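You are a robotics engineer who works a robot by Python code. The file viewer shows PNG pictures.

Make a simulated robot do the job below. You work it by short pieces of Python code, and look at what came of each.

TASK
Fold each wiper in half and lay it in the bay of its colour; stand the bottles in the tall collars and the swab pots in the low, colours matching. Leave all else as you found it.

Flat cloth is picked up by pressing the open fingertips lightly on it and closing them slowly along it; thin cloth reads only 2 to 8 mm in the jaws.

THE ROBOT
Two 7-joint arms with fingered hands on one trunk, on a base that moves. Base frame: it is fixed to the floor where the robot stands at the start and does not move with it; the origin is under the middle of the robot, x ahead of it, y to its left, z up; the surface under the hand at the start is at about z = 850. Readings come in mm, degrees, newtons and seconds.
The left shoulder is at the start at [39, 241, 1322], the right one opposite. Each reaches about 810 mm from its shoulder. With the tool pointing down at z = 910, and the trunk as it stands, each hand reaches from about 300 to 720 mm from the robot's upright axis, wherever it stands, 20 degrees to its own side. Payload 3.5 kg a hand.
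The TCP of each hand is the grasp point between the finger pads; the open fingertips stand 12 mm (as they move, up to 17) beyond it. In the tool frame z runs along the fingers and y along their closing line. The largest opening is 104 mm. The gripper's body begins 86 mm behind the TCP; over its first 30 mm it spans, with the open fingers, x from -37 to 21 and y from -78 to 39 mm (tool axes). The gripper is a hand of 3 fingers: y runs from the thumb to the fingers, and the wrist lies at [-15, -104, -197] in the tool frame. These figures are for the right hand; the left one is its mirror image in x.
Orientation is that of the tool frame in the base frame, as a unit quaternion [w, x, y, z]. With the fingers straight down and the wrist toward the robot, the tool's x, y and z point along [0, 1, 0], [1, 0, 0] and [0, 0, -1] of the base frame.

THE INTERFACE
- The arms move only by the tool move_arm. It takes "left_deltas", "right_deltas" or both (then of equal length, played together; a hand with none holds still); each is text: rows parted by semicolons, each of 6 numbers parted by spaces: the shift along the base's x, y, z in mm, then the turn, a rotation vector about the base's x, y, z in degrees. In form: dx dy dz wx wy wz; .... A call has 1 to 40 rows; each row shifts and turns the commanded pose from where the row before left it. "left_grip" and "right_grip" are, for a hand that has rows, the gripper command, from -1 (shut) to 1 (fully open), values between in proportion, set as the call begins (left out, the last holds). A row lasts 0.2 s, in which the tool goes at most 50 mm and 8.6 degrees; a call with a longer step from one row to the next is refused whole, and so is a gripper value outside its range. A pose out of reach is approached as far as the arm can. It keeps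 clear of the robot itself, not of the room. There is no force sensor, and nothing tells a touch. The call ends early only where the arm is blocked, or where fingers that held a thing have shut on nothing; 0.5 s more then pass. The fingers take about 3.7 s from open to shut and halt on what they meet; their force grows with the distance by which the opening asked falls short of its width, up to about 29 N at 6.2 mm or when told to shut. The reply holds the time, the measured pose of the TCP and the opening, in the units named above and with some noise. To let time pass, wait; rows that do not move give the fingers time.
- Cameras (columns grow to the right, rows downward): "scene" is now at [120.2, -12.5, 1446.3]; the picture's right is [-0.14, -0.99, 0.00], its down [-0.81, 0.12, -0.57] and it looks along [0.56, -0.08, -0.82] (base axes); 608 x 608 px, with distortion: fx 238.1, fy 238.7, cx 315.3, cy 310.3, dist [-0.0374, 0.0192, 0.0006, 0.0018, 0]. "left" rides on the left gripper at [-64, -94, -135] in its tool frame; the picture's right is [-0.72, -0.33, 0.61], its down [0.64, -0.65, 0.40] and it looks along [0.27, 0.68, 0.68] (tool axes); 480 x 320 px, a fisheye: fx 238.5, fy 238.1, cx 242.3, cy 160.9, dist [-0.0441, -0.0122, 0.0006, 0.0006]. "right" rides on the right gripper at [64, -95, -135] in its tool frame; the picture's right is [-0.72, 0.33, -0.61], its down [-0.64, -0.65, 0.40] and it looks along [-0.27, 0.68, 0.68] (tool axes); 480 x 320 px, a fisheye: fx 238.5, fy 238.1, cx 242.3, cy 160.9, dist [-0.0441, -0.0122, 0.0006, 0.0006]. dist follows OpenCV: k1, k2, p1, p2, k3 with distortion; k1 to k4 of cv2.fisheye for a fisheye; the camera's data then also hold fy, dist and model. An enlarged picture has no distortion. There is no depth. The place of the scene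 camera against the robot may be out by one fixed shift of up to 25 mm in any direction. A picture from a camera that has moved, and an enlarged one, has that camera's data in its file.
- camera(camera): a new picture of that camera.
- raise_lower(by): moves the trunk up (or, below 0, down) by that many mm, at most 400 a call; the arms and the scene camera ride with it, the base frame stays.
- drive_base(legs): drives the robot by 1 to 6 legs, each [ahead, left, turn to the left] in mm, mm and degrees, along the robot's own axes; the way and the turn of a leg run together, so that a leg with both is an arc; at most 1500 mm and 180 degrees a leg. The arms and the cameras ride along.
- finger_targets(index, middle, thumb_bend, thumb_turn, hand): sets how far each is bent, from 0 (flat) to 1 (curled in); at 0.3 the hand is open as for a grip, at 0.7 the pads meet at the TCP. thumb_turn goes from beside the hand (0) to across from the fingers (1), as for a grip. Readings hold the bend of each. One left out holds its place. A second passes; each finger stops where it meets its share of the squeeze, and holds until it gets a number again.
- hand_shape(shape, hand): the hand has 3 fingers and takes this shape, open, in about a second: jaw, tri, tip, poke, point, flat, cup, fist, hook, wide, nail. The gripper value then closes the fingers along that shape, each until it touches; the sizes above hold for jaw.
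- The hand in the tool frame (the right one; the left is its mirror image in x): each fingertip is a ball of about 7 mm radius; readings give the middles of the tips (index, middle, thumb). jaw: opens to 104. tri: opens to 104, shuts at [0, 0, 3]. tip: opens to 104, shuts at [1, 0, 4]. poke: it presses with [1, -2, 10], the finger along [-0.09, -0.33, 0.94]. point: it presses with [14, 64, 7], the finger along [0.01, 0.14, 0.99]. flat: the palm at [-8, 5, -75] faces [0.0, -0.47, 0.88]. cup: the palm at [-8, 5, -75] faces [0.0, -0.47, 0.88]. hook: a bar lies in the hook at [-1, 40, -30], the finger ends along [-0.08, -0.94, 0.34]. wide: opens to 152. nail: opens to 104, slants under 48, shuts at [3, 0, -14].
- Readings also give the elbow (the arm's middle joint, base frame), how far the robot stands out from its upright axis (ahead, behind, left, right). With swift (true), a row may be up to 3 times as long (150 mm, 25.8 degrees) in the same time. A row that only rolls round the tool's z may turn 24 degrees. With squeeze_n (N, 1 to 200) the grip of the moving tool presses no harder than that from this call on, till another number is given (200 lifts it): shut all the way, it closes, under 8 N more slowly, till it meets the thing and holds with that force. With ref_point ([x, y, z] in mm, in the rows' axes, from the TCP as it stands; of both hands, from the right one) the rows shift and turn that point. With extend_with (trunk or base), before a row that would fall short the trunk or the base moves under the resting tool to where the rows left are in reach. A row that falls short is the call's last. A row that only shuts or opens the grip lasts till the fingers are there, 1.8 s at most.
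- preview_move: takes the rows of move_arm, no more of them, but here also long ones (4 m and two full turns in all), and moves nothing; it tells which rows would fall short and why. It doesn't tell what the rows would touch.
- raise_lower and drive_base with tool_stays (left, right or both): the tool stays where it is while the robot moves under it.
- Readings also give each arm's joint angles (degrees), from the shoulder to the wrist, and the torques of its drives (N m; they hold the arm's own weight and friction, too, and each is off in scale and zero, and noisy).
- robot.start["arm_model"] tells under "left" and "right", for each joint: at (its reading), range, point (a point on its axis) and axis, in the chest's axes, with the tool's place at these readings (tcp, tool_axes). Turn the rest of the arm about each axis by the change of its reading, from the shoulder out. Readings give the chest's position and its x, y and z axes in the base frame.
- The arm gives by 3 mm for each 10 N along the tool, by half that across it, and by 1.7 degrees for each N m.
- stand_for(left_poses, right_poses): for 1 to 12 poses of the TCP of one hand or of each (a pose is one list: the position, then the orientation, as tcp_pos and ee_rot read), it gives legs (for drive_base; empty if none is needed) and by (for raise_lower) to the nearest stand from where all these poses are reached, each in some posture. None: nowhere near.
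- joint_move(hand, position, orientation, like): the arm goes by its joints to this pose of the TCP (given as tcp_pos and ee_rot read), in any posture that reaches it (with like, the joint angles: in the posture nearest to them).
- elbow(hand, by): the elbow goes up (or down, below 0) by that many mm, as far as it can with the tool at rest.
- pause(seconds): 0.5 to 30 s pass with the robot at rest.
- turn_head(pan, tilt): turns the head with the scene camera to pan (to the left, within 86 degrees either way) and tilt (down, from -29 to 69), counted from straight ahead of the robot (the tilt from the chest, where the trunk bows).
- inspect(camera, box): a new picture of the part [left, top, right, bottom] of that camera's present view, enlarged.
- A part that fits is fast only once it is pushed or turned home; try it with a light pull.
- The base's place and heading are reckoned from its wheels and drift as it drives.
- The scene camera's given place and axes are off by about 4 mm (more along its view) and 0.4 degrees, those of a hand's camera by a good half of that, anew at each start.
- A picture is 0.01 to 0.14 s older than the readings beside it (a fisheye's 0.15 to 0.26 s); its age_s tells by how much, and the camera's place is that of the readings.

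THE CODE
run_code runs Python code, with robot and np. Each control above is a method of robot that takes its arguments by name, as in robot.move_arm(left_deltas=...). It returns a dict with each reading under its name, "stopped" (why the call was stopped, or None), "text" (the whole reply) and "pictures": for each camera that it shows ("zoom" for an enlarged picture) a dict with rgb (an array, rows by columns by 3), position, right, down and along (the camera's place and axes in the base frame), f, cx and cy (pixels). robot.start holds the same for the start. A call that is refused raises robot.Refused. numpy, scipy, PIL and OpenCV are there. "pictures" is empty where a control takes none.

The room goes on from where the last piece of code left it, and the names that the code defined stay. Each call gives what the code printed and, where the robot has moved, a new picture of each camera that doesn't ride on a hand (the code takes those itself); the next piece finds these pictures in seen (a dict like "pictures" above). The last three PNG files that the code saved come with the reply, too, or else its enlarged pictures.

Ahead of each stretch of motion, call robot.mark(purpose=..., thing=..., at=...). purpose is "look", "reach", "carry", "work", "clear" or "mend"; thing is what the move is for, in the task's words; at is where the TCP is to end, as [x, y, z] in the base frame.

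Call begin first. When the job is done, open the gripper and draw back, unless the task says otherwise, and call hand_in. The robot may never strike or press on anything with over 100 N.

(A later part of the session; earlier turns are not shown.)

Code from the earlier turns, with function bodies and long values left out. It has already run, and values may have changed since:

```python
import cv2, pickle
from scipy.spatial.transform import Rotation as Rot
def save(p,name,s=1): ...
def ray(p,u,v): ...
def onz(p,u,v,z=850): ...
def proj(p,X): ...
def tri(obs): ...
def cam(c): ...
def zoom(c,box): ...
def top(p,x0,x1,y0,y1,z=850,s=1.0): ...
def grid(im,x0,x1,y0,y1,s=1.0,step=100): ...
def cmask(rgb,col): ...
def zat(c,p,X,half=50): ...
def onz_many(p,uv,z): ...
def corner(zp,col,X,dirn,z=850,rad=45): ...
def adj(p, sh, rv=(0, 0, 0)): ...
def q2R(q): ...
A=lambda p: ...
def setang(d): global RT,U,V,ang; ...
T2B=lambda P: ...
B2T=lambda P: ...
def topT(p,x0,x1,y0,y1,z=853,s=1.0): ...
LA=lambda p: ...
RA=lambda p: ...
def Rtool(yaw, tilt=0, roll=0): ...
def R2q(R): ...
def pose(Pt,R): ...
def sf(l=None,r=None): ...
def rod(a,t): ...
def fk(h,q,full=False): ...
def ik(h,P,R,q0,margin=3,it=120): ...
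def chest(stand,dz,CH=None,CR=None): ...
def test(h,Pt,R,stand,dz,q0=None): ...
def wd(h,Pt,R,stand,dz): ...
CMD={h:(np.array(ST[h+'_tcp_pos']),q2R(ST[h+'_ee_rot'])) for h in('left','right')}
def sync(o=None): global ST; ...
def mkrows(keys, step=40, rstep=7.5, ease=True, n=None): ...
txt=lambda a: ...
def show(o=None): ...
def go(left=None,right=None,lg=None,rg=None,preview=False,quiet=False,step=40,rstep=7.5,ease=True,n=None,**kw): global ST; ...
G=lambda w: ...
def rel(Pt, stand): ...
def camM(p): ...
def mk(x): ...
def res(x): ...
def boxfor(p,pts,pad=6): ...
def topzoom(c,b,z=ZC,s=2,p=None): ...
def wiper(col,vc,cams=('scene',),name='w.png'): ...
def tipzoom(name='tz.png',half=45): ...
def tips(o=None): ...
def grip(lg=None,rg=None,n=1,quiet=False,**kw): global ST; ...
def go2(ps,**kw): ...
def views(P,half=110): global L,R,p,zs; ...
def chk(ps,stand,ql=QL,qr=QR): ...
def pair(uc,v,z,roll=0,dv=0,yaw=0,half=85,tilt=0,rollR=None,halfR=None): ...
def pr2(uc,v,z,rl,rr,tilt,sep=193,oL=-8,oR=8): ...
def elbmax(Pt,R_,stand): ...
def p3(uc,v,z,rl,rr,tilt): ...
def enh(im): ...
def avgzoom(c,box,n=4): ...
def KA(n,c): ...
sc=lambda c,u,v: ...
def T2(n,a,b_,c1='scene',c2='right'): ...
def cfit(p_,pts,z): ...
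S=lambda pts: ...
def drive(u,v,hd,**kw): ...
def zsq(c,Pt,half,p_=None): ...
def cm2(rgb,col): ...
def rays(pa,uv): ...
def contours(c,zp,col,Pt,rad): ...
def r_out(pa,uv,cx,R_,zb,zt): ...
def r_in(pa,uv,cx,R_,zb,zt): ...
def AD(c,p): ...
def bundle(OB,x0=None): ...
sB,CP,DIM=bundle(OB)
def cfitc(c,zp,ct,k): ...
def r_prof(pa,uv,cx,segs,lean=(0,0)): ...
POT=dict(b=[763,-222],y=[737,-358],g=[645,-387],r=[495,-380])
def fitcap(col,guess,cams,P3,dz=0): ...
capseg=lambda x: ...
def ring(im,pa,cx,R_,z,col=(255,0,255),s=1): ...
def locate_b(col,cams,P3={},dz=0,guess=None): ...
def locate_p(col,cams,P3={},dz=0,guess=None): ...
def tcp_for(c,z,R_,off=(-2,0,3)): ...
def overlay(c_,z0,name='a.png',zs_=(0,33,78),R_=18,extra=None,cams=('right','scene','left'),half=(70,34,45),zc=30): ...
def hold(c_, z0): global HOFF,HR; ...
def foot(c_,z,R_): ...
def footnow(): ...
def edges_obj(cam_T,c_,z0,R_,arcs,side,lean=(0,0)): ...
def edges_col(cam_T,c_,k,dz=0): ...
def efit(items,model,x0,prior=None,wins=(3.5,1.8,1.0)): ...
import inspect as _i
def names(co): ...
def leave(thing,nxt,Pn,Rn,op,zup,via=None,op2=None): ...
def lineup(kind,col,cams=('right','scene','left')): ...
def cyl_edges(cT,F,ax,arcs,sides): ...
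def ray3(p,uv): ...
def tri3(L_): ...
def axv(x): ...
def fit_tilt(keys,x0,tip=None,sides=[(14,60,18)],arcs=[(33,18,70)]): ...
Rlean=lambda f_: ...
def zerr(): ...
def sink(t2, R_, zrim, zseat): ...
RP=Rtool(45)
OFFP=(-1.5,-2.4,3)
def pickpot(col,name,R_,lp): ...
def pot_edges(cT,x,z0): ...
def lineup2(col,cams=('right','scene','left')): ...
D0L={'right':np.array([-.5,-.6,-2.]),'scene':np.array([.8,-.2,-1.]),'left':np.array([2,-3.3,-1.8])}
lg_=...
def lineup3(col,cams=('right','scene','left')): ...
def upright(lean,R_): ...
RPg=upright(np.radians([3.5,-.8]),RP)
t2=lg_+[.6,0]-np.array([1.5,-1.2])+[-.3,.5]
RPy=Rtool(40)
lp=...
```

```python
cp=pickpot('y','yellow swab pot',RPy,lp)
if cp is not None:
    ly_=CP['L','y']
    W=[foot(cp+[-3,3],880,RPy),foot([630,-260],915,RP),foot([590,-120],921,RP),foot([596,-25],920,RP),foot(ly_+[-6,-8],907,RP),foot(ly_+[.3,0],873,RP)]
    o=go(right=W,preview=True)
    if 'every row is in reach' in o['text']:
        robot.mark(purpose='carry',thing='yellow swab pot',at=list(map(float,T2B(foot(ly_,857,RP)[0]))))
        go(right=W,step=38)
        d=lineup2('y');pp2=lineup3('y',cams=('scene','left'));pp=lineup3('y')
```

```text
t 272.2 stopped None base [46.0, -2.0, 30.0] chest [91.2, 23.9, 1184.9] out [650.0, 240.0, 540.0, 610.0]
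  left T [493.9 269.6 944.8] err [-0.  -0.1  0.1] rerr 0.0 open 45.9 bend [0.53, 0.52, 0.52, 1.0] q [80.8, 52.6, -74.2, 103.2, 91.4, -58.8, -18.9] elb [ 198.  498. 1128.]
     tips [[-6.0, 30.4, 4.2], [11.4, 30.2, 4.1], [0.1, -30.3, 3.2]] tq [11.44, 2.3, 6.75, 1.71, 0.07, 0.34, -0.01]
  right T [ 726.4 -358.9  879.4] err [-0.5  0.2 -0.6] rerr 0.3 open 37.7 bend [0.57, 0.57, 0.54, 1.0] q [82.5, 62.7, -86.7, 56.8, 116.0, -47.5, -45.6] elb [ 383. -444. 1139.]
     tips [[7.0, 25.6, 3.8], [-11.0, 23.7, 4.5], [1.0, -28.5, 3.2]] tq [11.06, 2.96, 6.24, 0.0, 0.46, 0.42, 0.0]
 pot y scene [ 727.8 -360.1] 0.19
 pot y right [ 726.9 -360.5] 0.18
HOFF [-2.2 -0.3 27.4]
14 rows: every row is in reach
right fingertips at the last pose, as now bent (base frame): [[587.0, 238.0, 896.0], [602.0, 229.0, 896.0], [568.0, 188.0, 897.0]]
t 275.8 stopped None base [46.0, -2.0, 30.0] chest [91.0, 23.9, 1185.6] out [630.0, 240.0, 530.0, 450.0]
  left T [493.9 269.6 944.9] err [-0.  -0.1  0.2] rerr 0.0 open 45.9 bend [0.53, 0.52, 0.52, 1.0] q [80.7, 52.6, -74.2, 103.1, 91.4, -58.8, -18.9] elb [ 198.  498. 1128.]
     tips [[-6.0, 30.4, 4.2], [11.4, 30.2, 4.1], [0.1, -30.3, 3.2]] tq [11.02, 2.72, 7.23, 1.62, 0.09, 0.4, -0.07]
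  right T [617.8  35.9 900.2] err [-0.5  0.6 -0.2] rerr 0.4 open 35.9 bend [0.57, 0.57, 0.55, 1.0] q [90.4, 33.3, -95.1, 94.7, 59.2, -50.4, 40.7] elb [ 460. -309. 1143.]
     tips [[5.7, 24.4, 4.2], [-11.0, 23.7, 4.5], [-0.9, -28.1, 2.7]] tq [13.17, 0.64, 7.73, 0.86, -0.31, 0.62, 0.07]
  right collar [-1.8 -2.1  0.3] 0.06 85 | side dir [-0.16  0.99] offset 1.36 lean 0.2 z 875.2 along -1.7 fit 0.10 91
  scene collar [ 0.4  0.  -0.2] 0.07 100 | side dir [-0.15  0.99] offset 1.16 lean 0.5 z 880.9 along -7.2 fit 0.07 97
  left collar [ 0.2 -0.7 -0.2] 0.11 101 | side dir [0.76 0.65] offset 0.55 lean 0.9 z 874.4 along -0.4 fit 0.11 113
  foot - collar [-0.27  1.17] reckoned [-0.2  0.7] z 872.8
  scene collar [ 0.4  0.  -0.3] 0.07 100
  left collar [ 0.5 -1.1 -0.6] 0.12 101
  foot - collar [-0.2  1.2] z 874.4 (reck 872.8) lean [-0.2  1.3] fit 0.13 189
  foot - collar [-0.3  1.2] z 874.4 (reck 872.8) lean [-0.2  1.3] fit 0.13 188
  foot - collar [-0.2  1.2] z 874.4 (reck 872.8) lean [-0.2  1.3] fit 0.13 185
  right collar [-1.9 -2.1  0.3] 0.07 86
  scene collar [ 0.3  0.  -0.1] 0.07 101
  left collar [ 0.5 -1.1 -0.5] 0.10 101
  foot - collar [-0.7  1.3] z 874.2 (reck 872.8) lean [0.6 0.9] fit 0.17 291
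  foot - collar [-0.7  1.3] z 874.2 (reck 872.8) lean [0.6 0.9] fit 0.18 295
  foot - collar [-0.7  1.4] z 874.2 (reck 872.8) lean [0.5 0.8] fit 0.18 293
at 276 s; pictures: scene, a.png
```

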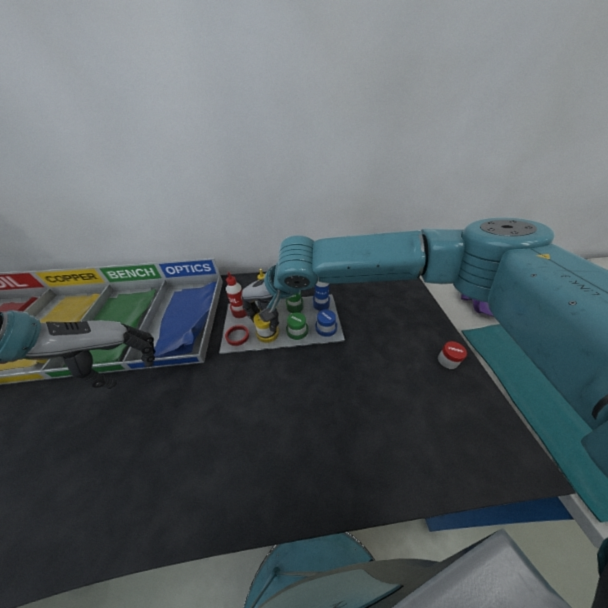

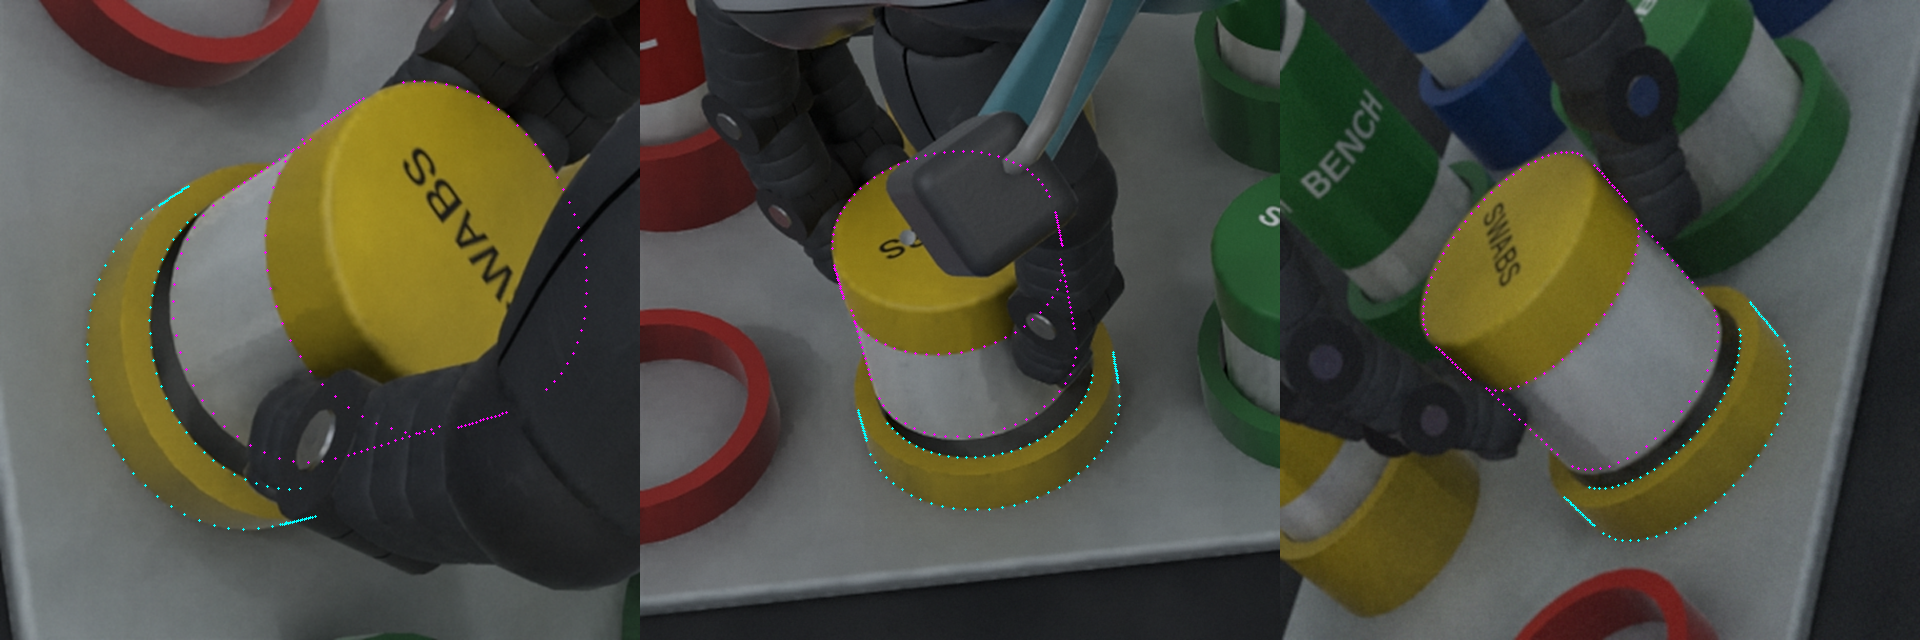

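```python
t2=ly_+[.3,0]+np.array([.1,-.9])
ok=sink(t2,RP,869,857.6)
pp=lineup3('y')
```

```text
in the mouth: give -0.2 open 35.9 [619.   33.  865.8]
t 277.6 stopped None base [46.0, -2.0, 30.0] chest [91.0, 23.8, 1185.6] out [630.0, 240.0, 530.0, 450.0]
  left T [493.9 269.6 944.8] err [-0.  -0.1  0.1] rerr 0.0 open 45.9 bend [0.53, 0.52, 0.52, 1.0] q [80.7, 52.6, -74.2, 103.1, 91.4, -58.8, -18.9] elb [ 198.  498. 1128.]
     tips [[-6.0, 30.4, 4.2], [11.4, 30.2, 4.1], [0.1, -30.3, 3.2]] tq [11.26, 2.0, 7.19, 1.69, 0.12, 0.44, -0.04]
  right T [618.2  34.6 885.4] err [-0.3  0.1  0.4] rerr 0.4 open 35.9 bend [0.57, 0.57, 0.55, 1.0] q [88.6, 33.2, -95.4, 93.9, 57.5, -49.1, 41.0] elb [ 459. -308. 1135.]
     tips [[5.7, 24.4, 4.2], [-11.0, 23.7, 4.5], [-0.9, -28.1, 2.7]] tq [12.47, -0.27, 7.05, 0.43, -0.25, 0.53, 0.0]
[619.5  33.  858. ]
  right collar [-1.7 -2.  -1.7] 0.10 70
  scene collar [ 0.6 -0.1 -0.6] 0.07 89
  left collar [-0.1 -0.6 -0. ] 0.13 96
  foot - collar [-0.1 -0.4] z 861.4 (reck 858.0) lean [-0.2  1.3] fit 0.17 263
  foot - collar [-0.1 -0.4] z 861.4 (reck 858.0) lean [-0.2  1.3] fit 0.18 263
  foot - collar [-0.2 -0.4] z 861.4 (reck 858.0) lean [-0.2  1.3] fit 0.18 264
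at 278 s; pictures: scene, a.png
```

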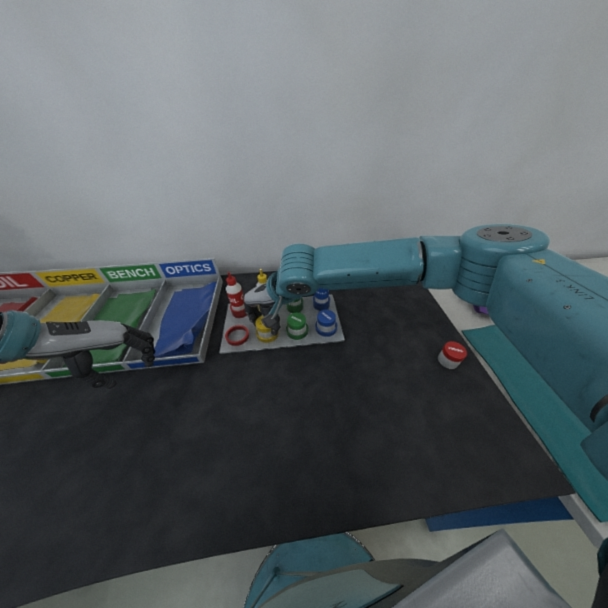

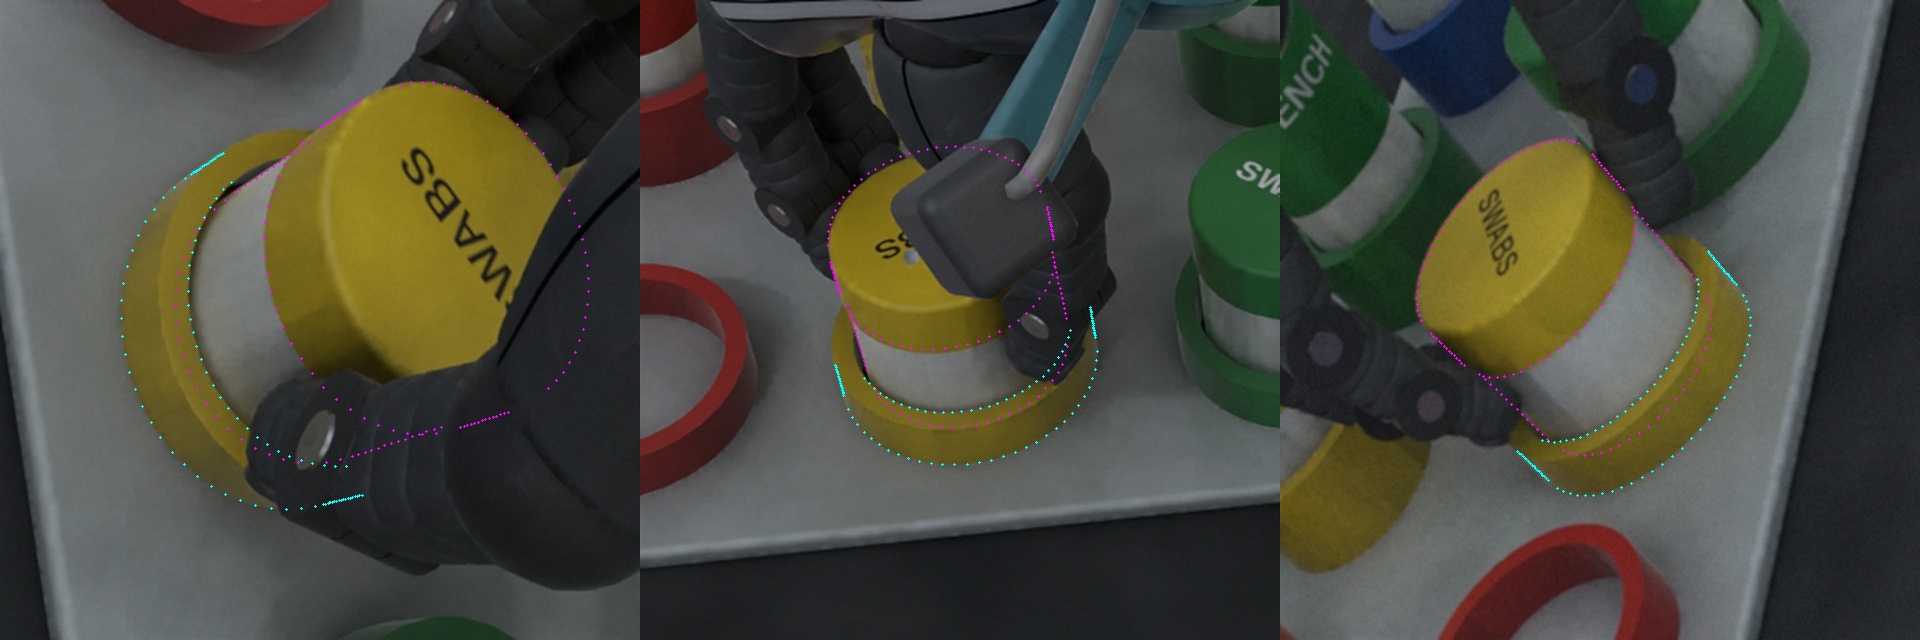

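```python
RPr=Rtool(50)
if leave('yellow swab pot','red swab pot',tcp_for(POT['r'],922,RPr,off=OFFP),RPr,56,926,via=[([588,-40,940],RP),([540,-220,942],RP)],op2=68):
    lp=locate_p('r',['right','scene'])
    views(list(POT['r'])+[900],130)
```

```text
13 rows: every row is in reach
right fingertips at the last pose, as now bent (base frame): [[573.0, -193.0, 921.0], [589.0, -199.0, 921.0], [559.0, -243.0, 922.0]]
t 282.5 stopped None base [46.0, -1.9, 30.0] chest [90.9, 23.9, 1186.2] out [550.0, 240.0, 530.0, 600.0]
  left T [493.8 269.7 944.5] err [-0.1  0.  -0.2] rerr 0.0 open 45.9 bend [0.53, 0.52, 0.52, 1.0] q [80.6, 52.6, -74.3, 103.0, 91.4, -58.7, -19.0] elb [ 198.  498. 1128.]
     tips [[-6.0, 30.4, 4.2], [11.4, 30.2, 4.1], [0.1, -30.3, 3.2]] tq [11.9, 1.87, 7.16, 1.93, 0.09, 0.36, 0.04]
  right T [ 481.2 -373.3  924.1] err [-1.   0.  -0.9] rerr 0.4 open 68.1 bend [0.44, 0.44, 0.44, 0.99] q [96.0, 110.2, -100.9, 117.4, 108.4, -47.0, -40.1] elb [ 162. -536. 1181.]
     tips [[7.0, 41.9, 4.0], [-11.4, 40.8, 3.9], [0.9, -41.9, 2.8]] tq [1.52, -0.32, 7.03, 0.65, 0.32, 0.36, 0.06]
 pot r right [ 480.5 -379.6] 0.24
 pot r scene [ 482.1 -375.9] 0.15
at 283 s; pictures: scene, LR.png, sz.png
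```

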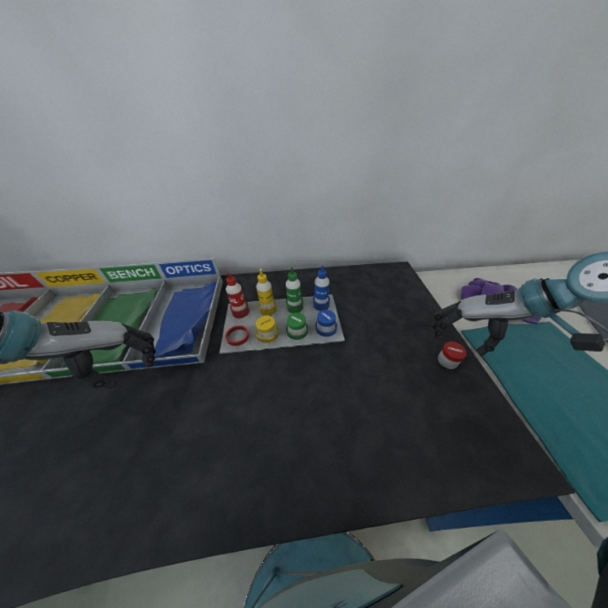

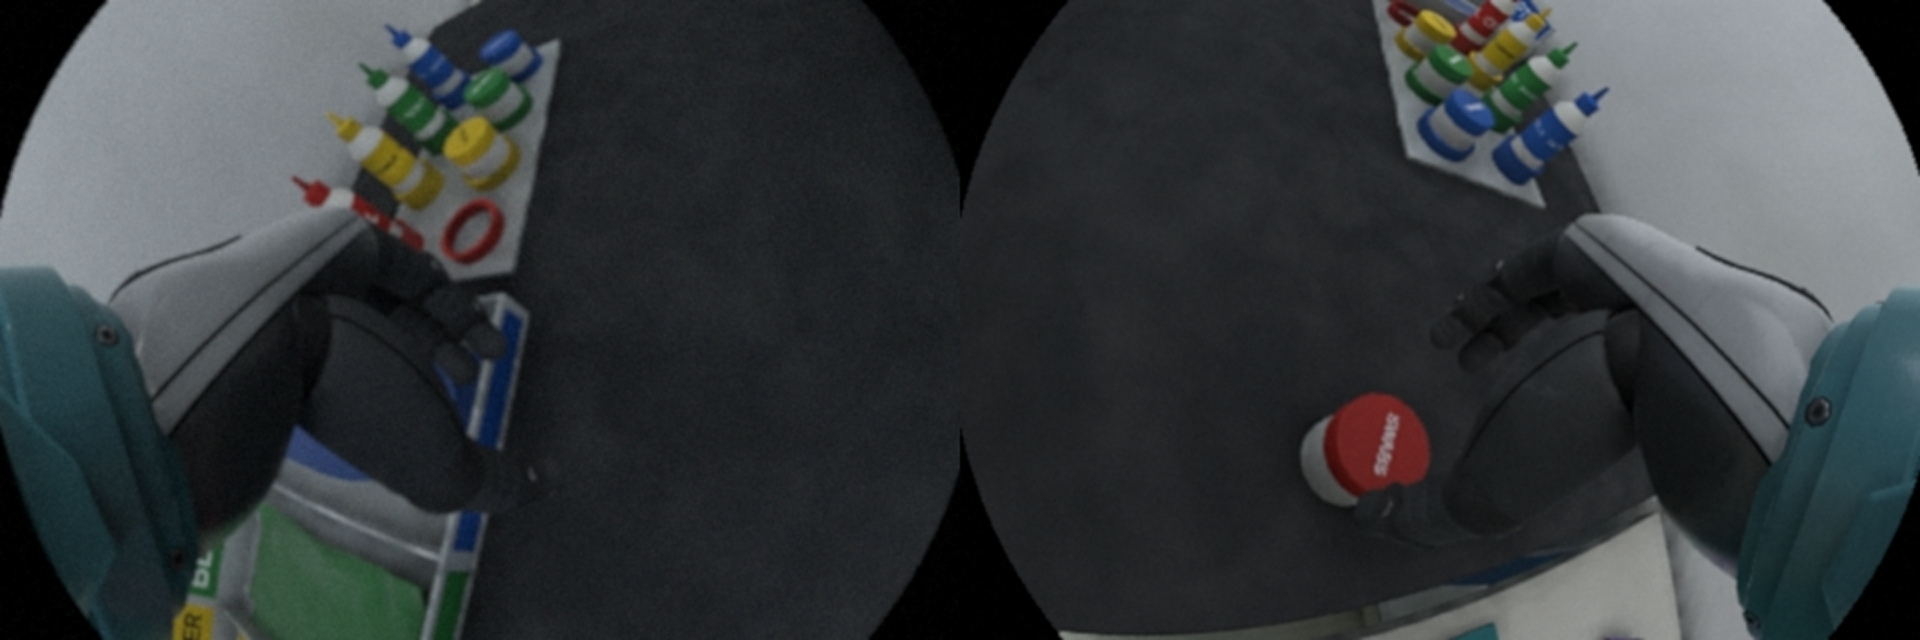

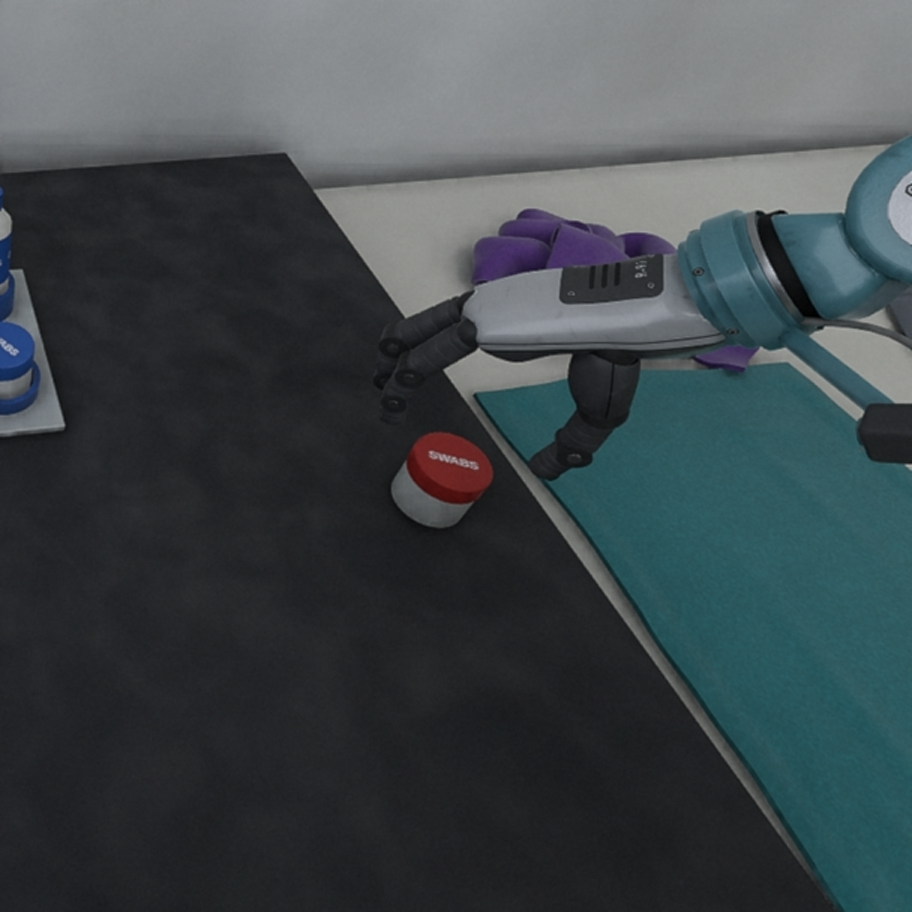

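```python
cp=pickpot('r','red swab pot',RPr,lp)
if cp is not None:
    lr_=CP['L','r']
    W=[foot(cp+[2,5],880,RPr),foot([535,-220],913,RP),foot([580,-60],920,RP),foot([598,48],920,RP),foot(lr_+[-6,-8],907,RP),foot(lr_+[.4,-.8],873,RP)]
    o=go(right=W,preview=True)
    if 'every row is in reach' in o['text']:
        robot.mark(purpose='carry',thing='red swab pot',at=list(map(float,T2B(foot(lr_,857,RP)[0]))))
        go(right=W,step=38)
        D0L['left']=np.array([0,-.5,0]);D0L['right']=np.array([-1.5,-1.8,-.8]);D0L['scene']=np.array([.3,0,-.3])
        d=lineup2('r');pp2=lineup3('r',cams=('scene','left'));pp=lineup3('r')
```

```text
t 285.7 stopped None base [46.0, -2.0, 30.0] chest [90.9, 23.8, 1186.2] out [550.0, 240.0, 530.0, 600.0]
  left T [493.9 269.6 944.8] err [-0.  -0.1  0.1] rerr 0.0 open 45.9 bend [0.53, 0.52, 0.52, 1.0] q [80.6, 52.6, -74.3, 103.1, 91.4, -58.7, -19.0] elb [ 198.  498. 1129.]
     tips [[-6.0, 30.4, 4.2], [11.4, 30.2, 4.1], [0.1, -30.3, 3.2]] tq [11.21, 2.36, 7.25, 1.45, 0.11, 0.39, -0.04]
  right T [ 481.  -375.6  879.2] err [-0.3  0.2 -0.8] rerr 0.3 open 37.4 bend [0.57, 0.57, 0.55, 1.0] q [93.5, 107.5, -107.9, 114.5, 109.0, -38.6, -44.8] elb [ 175. -536. 1180.]
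     tips [[5.0, 25.3, 4.4], [-11.2, 24.2, 4.1], [0.4, -27.4, 3.3]] tq [2.32, 0.67, 6.74, 0.7, 0.39, 0.42, 0.02]
 pot r scene [ 482. -377.] 0.35
 pot r right [ 482.6 -377.3] 0.19
HOFF [-2.5 -2.6 27.2]
16 rows: every row is in reach
right fingertips at the last pose, as now bent (base frame): [[569.0, 311.0, 896.0], [584.0, 302.0, 896.0], [550.0, 262.0, 897.0]]
t 289.4 stopped None base [46.0, -2.0, 30.0] chest [90.8, 23.9, 1186.0] out [650.0, 240.0, 530.0, 380.0]
  left T [493.8 269.7 944.8] err [-0.1 -0.1  0.1] rerr 0.0 open 45.9 bend [0.53, 0.52, 0.52, 1.0] q [80.7, 52.6, -74.3, 103.1, 91.4, -58.7, -18.9] elb [ 198.  498. 1128.]
     tips [[-6.0, 30.4, 4.2], [11.4, 30.2, 4.1], [0.1, -30.3, 3.2]] tq [11.31, 2.7, 7.1, 1.44, 0.14, 0.43, -0.06]
  right T [621.2 110.2 899.8] err [-0.1 -0.1 -0.4] rerr 0.3 open 36.6 bend [0.57, 0.57, 0.55, 1.0] q [90.4, 19.3, -94.8, 82.2, 59.7, -51.7, 41.7] elb [ 469. -236. 1141.]
     tips [[6.3, 24.7, 3.7], [-11.2, 24.2, 4.1], [0.4, -27.4, 3.3]] tq [14.32, -0.08, 7.5, 0.96, -0.3, 0.64, 0.0]
  right collar [-0.  -1.6 -1.6] 0.14 96 | side dir [-0.15  0.99] offset 1.72 lean -0.8 z 877.0 along -1.4 fit 0.05 86
  scene collar [ 0.5  0.4 -0.7] 0.07 96 | side dir [-0.32  0.95] offset 0.29 lean -0.8 z 911.4 along -33.1 fit 0.22 83
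  left collar [ 2.3 -2.3 -2.3] 0.06 101 | side dir [0.65 0.76] offset 2.04 lean 0.6 z 878.0 along -6.4 fit 0.17 132
  foot - collar [1.87 1.15] reckoned [ 0.3 -1. ] z 872.6
  scene collar [ 0.5  0.4 -0.7] 0.08 95
  left collar [ 2.1 -2.1 -2. ] 0.07 101
  foot - collar [ 4.2 -1.9] z 873.2 (reck 872.6) lean [-0.4  2.2] fit 0.22 169
  foot - collar [ 4.3 -1.9] z 873.2 (reck 872.6) lean [-0.5  2.2] fit 0.22 168
  foot - collar [ 4.2 -1.8] z 873.1 (reck 872.6) lean [-0.4  2.1] fit 0.23 169
  right collar [ 0.  -1.6 -1.6] 0.13 94
  scene collar [ 0.4  0.4 -0.6] 0.08 96
  left collar [ 2.3 -2.3 -2.2] 0.08 100
  foot - collar [-0.3  2. ] z 875.1 (reck 872.6) lean [2.  0.1] fit 0.23 263
  foot - collar [0.4 1.7] z 875.4 (reck 872.6) lean [0.8 0.8] fit 0.20 240
  foot - collar [-0.3  2. ] z 875.1 (reck 872.6) lean [2.  0.3] fit 0.25 265
at 289 s; pictures: scene, a.png
```

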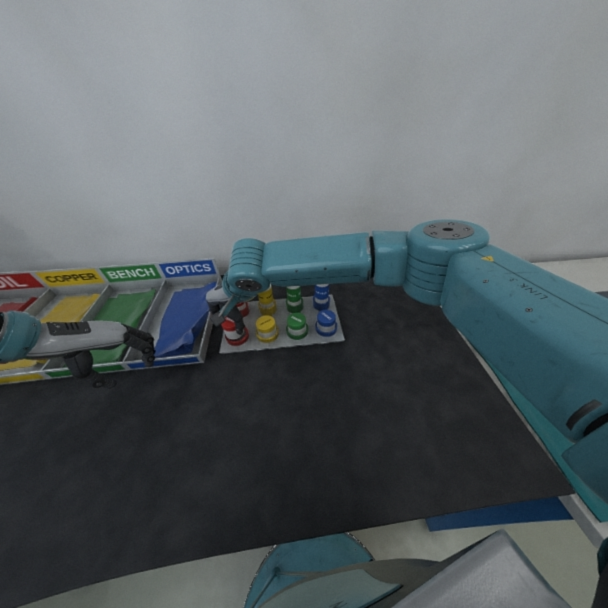

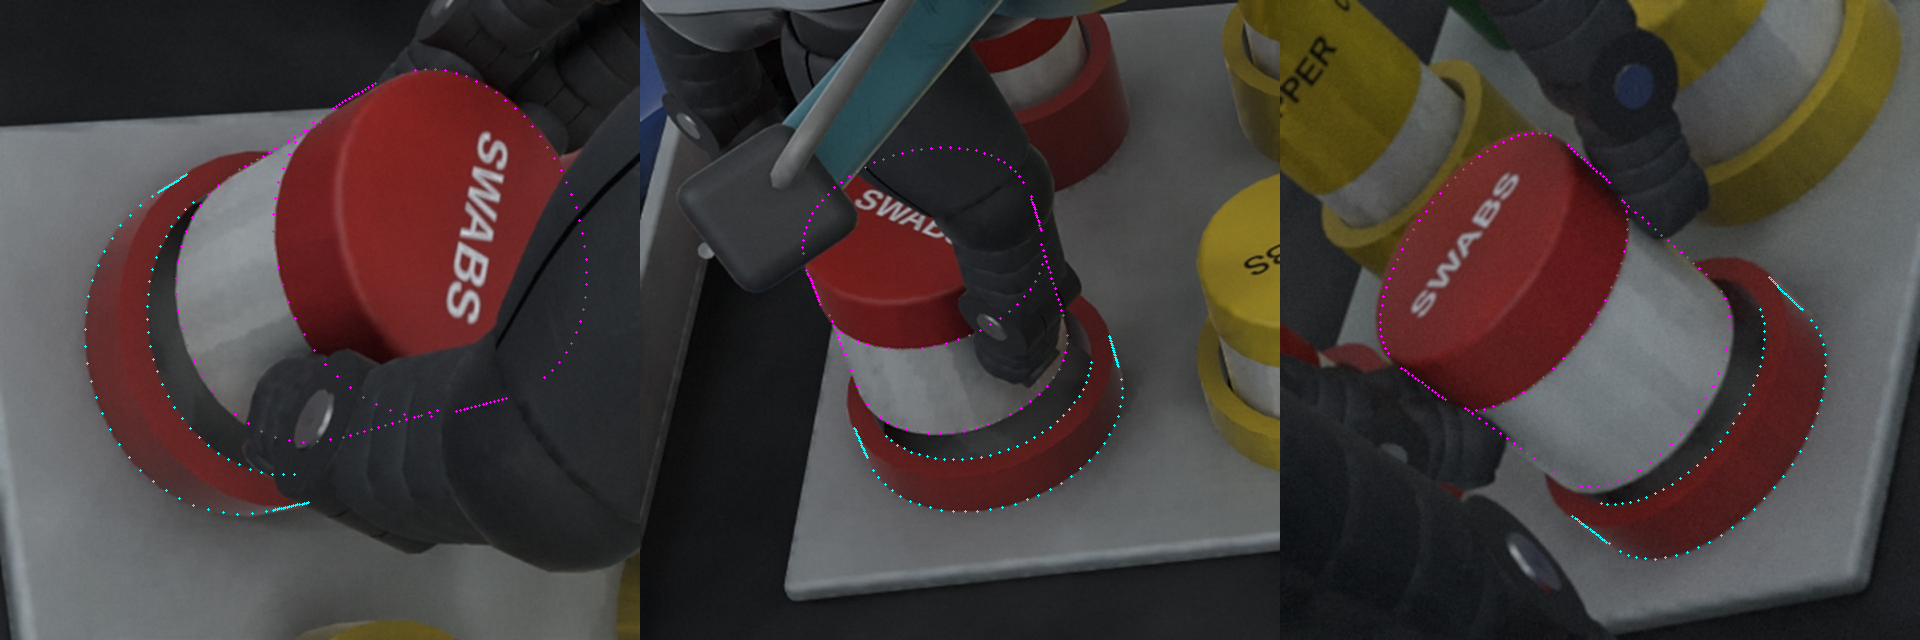

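```python
t2=lr_+[.4,-.8]-np.array([.5,1.8])
ok=sink(t2,RP,868.5,857)
pp=lineup3('r')
```

```text
in the mouth: give -0.5 open 36.6 [620.3 105.  865. ]
t 291.6 stopped None base [46.0, -2.0, 30.0] chest [90.8, 23.7, 1186.0] out [650.0, 240.0, 530.0, 380.0]
  left T [493.8 269.7 944.9] err [-0.1 -0.1  0.2] rerr 0.0 open 45.9 bend [0.53, 0.52, 0.52, 1.0] q [80.6, 52.6, -74.3, 103.1, 91.4, -58.7, -19.0] elb [ 198.  498. 1128.]
     tips [[-6.0, 30.4, 4.2], [11.4, 30.2, 4.1], [0.1, -30.3, 3.2]] tq [11.38, 2.09, 6.95, 1.93, 0.12, 0.43, 0.01]
  right T [620.6 108.5 884.5] err [-0.2 -0.   0.3] rerr 0.4 open 36.6 bend [0.57, 0.57, 0.55, 1.0] q [88.7, 19.3, -95.2, 81.7, 57.8, -50.5, 42.2] elb [ 467. -237. 1132.]
     tips [[6.3, 24.7, 3.7], [-11.2, 24.2, 4.1], [0.4, -27.4, 3.3]] tq [13.33, -0.59, 6.68, 0.45, -0.28, 0.42, 0.06]
[620.6 104.8 857.3]
  right collar [-1.9 -1.8 -0.4] 0.09 73
  scene collar [ 0.6  0.2 -0.7] 0.08 95
  left collar [ 0.8 -1.2 -1.1] 0.08 97
  foot - collar [ 1.6 -0. ] z 859.7 (reck 857.3) lean [-0.3  0.3] fit 0.16 240
  foot - collar [ 1.6 -0.1] z 859.6 (reck 857.3) lean [-0.3  0.4] fit 0.16 237
  foot - collar [ 1.7 -0. ] z 859.6 (reck 857.3) lean [-0.4  0.3] fit 0.16 238
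at 292 s; pictures: scene, a.png
```

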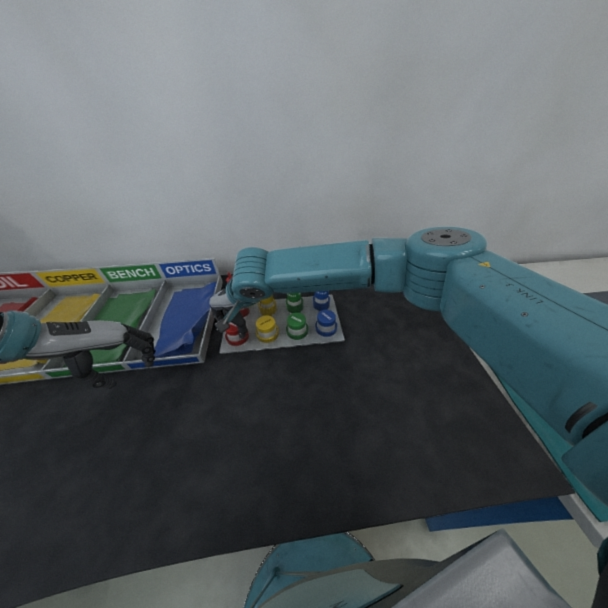

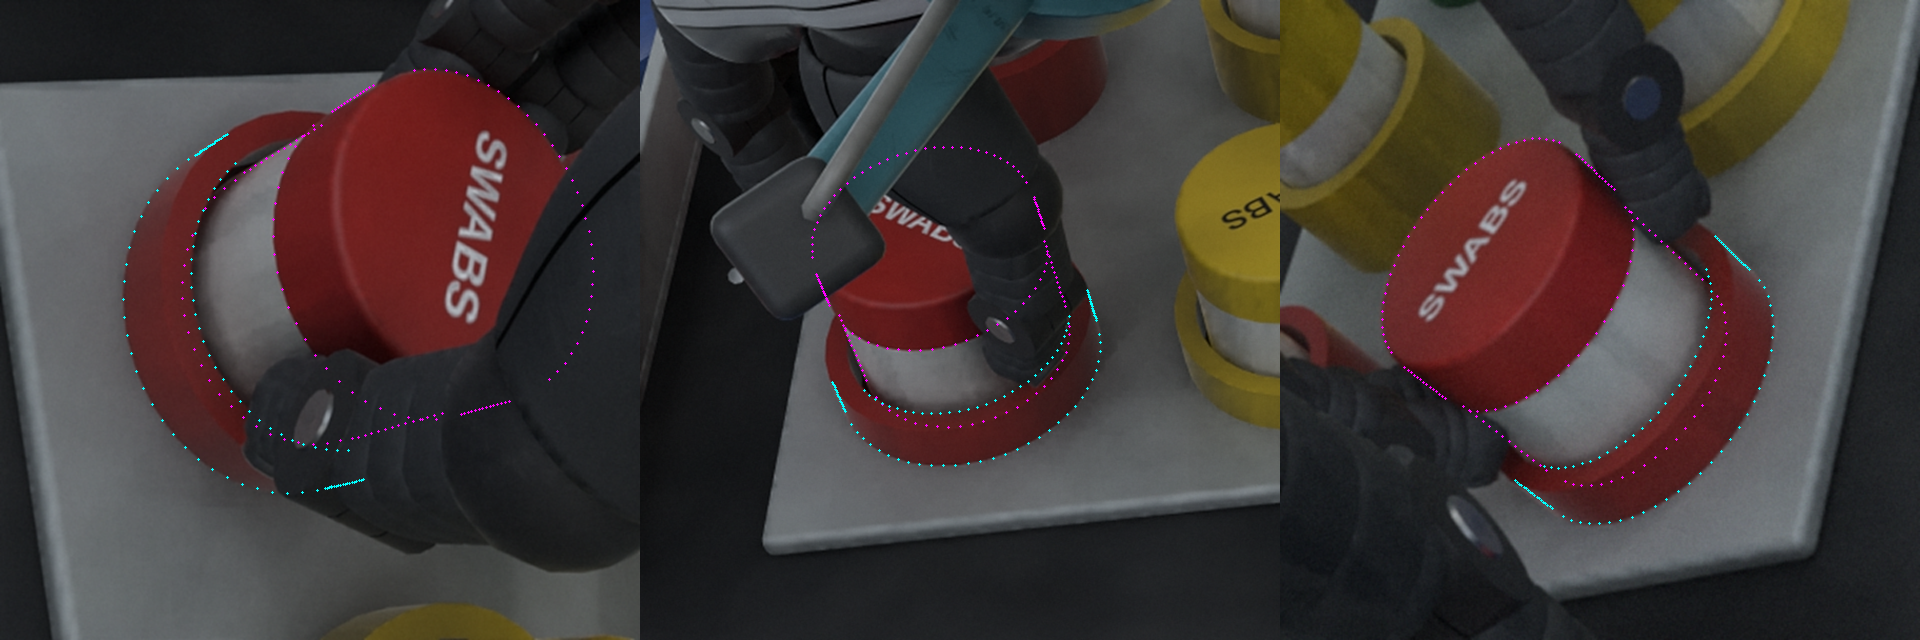

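```python
P0=B2T(CMD['right'][0])
robot.mark(purpose='clear',thing='red swab pot',at=list(map(float,T2B(P0+[-25,-10,75]))))
grip(rg=G(56),quiet=True)
go(right=[(P0+[0,0,35],RP),(P0+[-25,-10,75],RP)],step=30)
z1=zoom('scene',[0,230,240,400]);z2=cam('right')
save(z1,'a.png',2)
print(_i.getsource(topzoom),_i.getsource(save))
save(z2,'b.png',3)
```

```text
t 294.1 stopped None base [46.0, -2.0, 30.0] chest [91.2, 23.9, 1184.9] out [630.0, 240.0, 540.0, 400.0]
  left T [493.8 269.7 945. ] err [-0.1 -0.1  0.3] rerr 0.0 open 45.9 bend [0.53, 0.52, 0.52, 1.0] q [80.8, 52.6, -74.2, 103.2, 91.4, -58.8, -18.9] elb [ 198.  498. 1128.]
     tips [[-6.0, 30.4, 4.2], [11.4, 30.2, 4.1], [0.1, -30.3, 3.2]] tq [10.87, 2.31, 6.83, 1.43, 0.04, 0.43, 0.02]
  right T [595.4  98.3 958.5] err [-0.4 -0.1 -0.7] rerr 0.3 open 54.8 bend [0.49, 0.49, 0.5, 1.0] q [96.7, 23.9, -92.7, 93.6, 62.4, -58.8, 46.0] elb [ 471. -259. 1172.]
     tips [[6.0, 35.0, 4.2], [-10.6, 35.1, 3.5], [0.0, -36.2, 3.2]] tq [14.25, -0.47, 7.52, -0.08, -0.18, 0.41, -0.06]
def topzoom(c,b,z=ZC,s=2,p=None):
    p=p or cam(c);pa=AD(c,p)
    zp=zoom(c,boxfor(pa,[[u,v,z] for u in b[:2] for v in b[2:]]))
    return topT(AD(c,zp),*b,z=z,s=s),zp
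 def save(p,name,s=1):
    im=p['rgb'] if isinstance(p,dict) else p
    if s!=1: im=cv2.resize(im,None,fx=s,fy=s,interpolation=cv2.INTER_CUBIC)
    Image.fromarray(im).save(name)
at 294 s; pictures: scene, a.png, b.png
```

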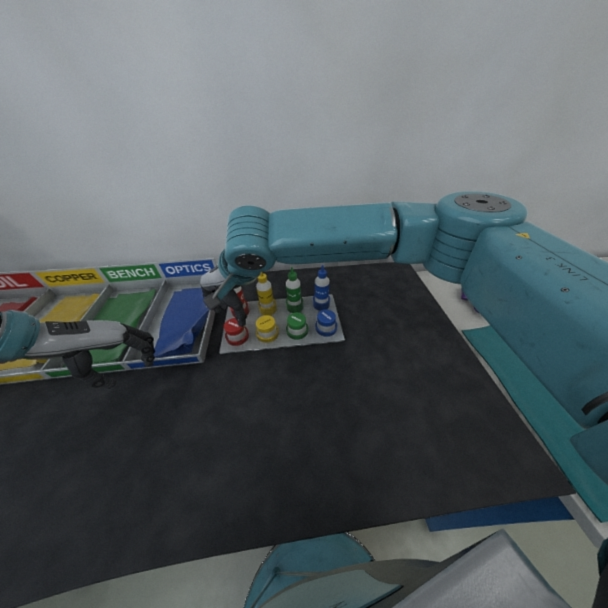

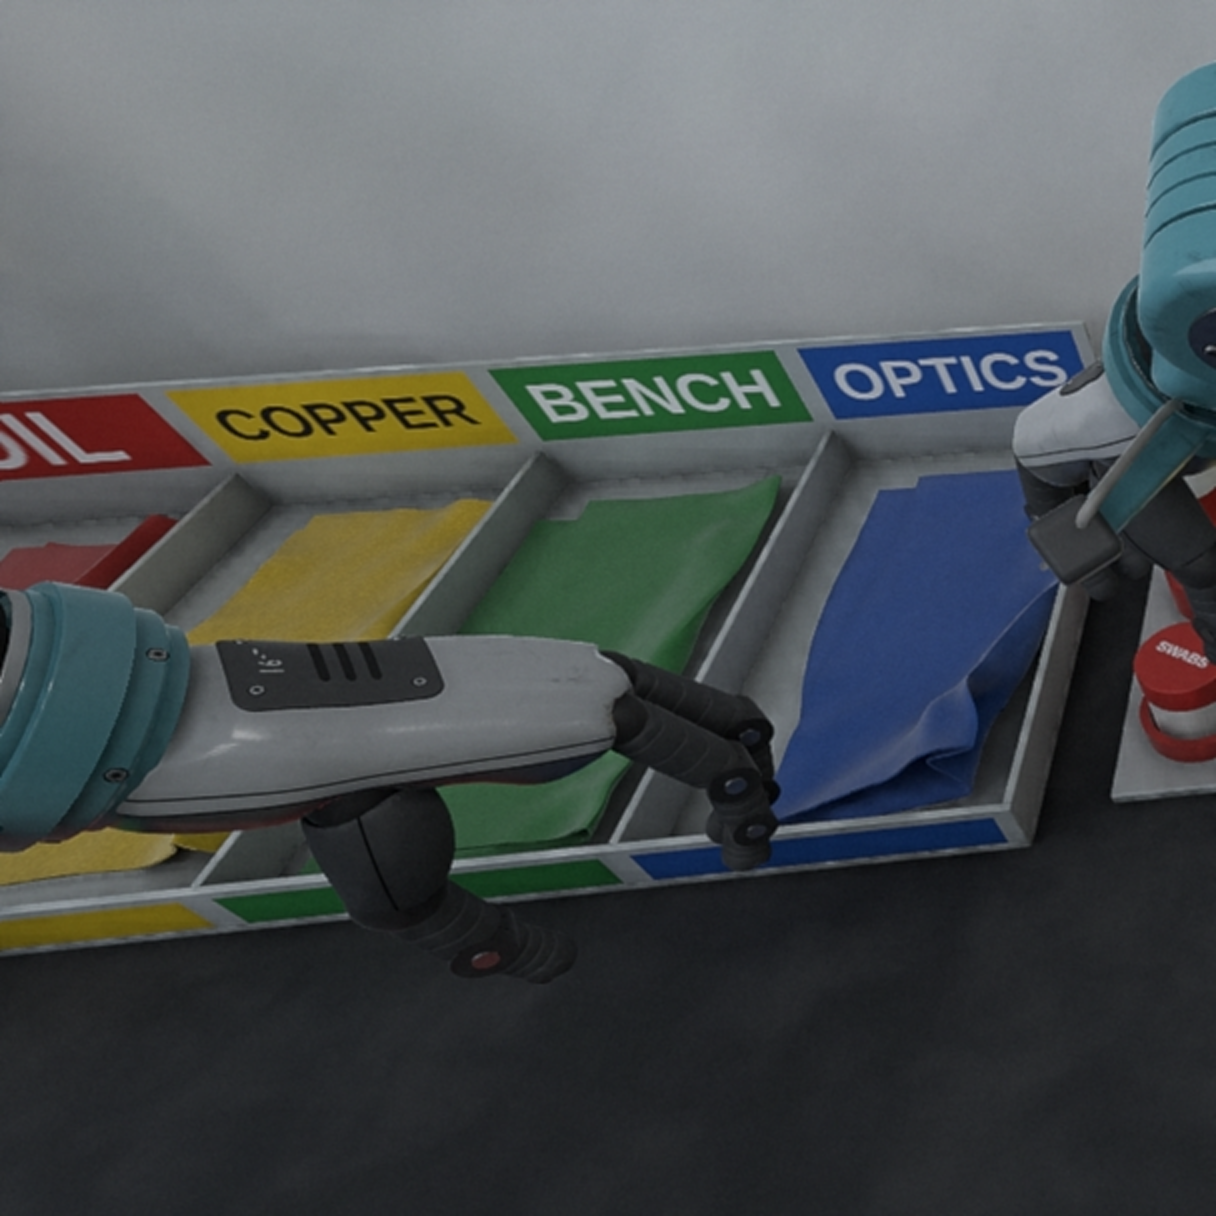

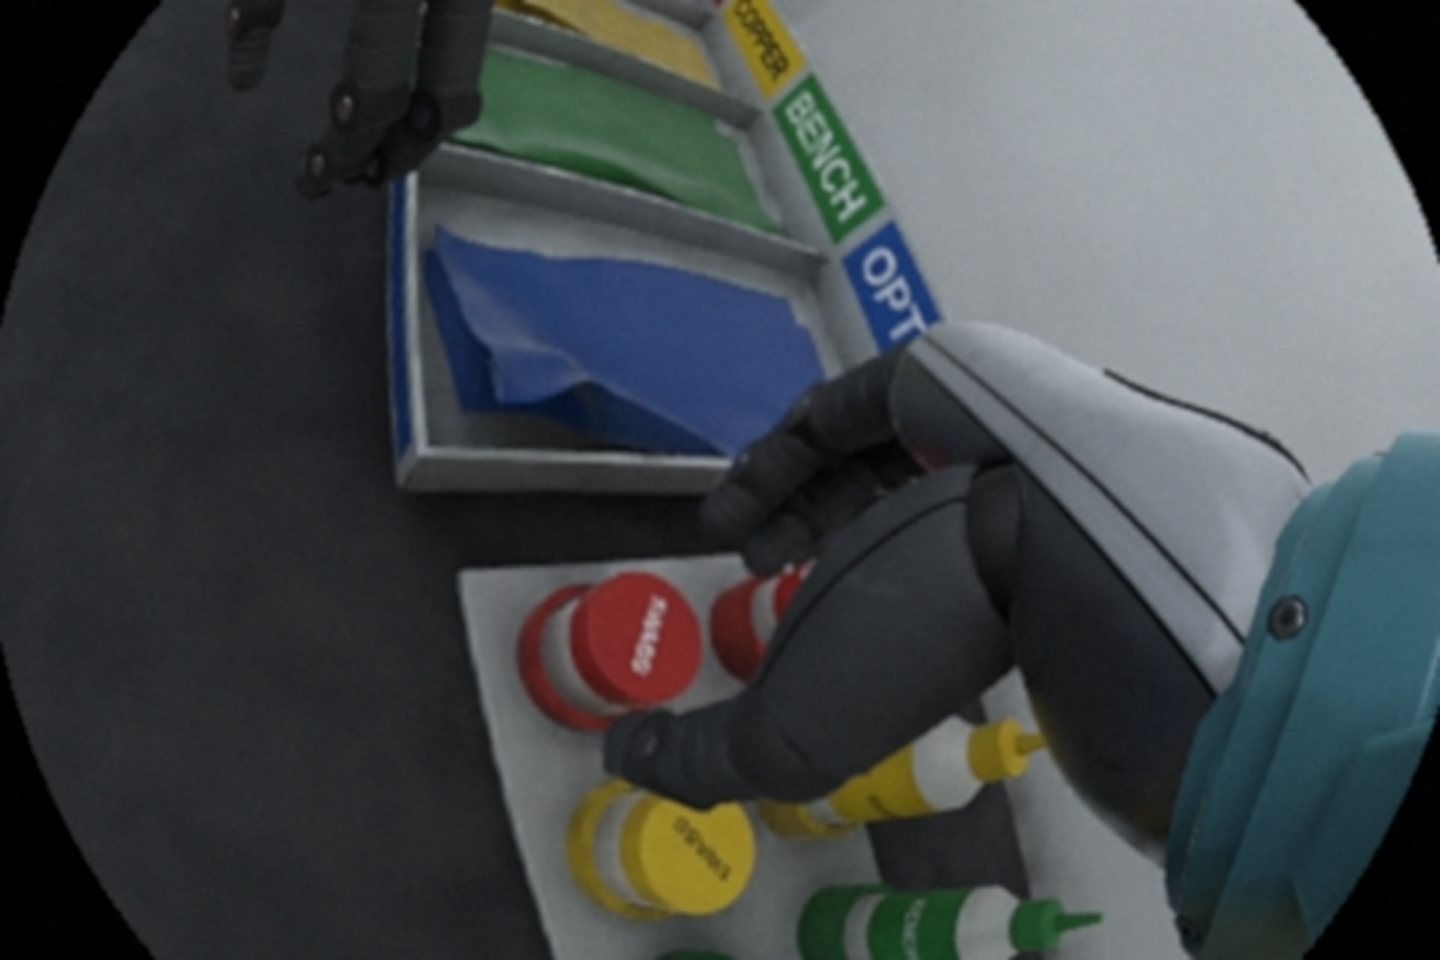

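```python
PL=B2T(CMD['left'][0]);RL=CMD['left'][1]
WR=[([555,20,990],RP),([520,-170,1010],Rtool(45))];WL=[(PL+[-18,5,25],RL),([425,300,1005],Rtool(-50))]
o=go(left=WL,right=WR,preview=True)
if 'every row is in reach' in o['text'] and 'short' not in o['text']:
    robot.mark(purpose='clear',thing='bottles, swab pots and wipers',at=list(map(float,T2B(WR[-1][0]))))
    go(left=WL,right=WR,lg=1,rg=1,step=32)
    save(zoom('scene',[200,235,360,375]),'a.png',1.6)
    save(zoom('scene',[0,220,240,420]),'b.png',1.6)
    save(np.hstack([cam('left')['rgb'],cam('right')['rgb']]),'c.png',2)
```

```text
9 rows: every row is in reach
left fingertips at the last pose, as now bent (base frame): [[341.0, 389.0, 1001.0], [351.0, 403.0, 1001.0], [294.0, 427.0, 1002.0]]
right fingertips at the last pose, as now bent (base frame): [[558.0, 22.0, 1006.0], [573.0, 14.0, 1006.0], [530.0, -44.0, 1007.0]]
t 296.6 stopped None base [46.0, -2.0, 30.0] chest [91.0, 23.8, 1186.0] out [500.0, 240.0, 580.0, 600.0]
  left T [ 425.   299.7 1005.2] err [ 0.  -0.3  0.2] rerr 0.4 open 98.4 bend [0.3, 0.3, 0.34, 0.97] q [83.5, 67.2, -68.6, 117.8, 98.1, -63.7, -15.9] elb [ 131.  528. 1157.]
     tips [[-6.1, 58.9, 3.0], [11.6, 58.5, 3.5], [0.3, -59.9, 0.5]] tq [9.39, 1.72, 6.49, 0.77, 0.06, 0.31, 0.01]
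  right T [ 519.8 -170.4 1009.5] err [-0.2 -0.4 -0.5] rerr 0.3 open 99.2 bend [0.3, 0.3, 0.33, 0.97] q [100.0, 79.6, -86.5, 132.0, 79.2, -59.2, 24.2] elb [ 317. -497. 1187.]
     tips [[6.0, 57.9, 3.6], [-10.2, 58.9, 3.8], [0.3, -59.2, 1.5]] tq [7.19, -0.82, 6.58, -0.52, -0.1, 0.51, 0.05]
at 297 s; pictures: scene, a.png, b.png, c.png
```

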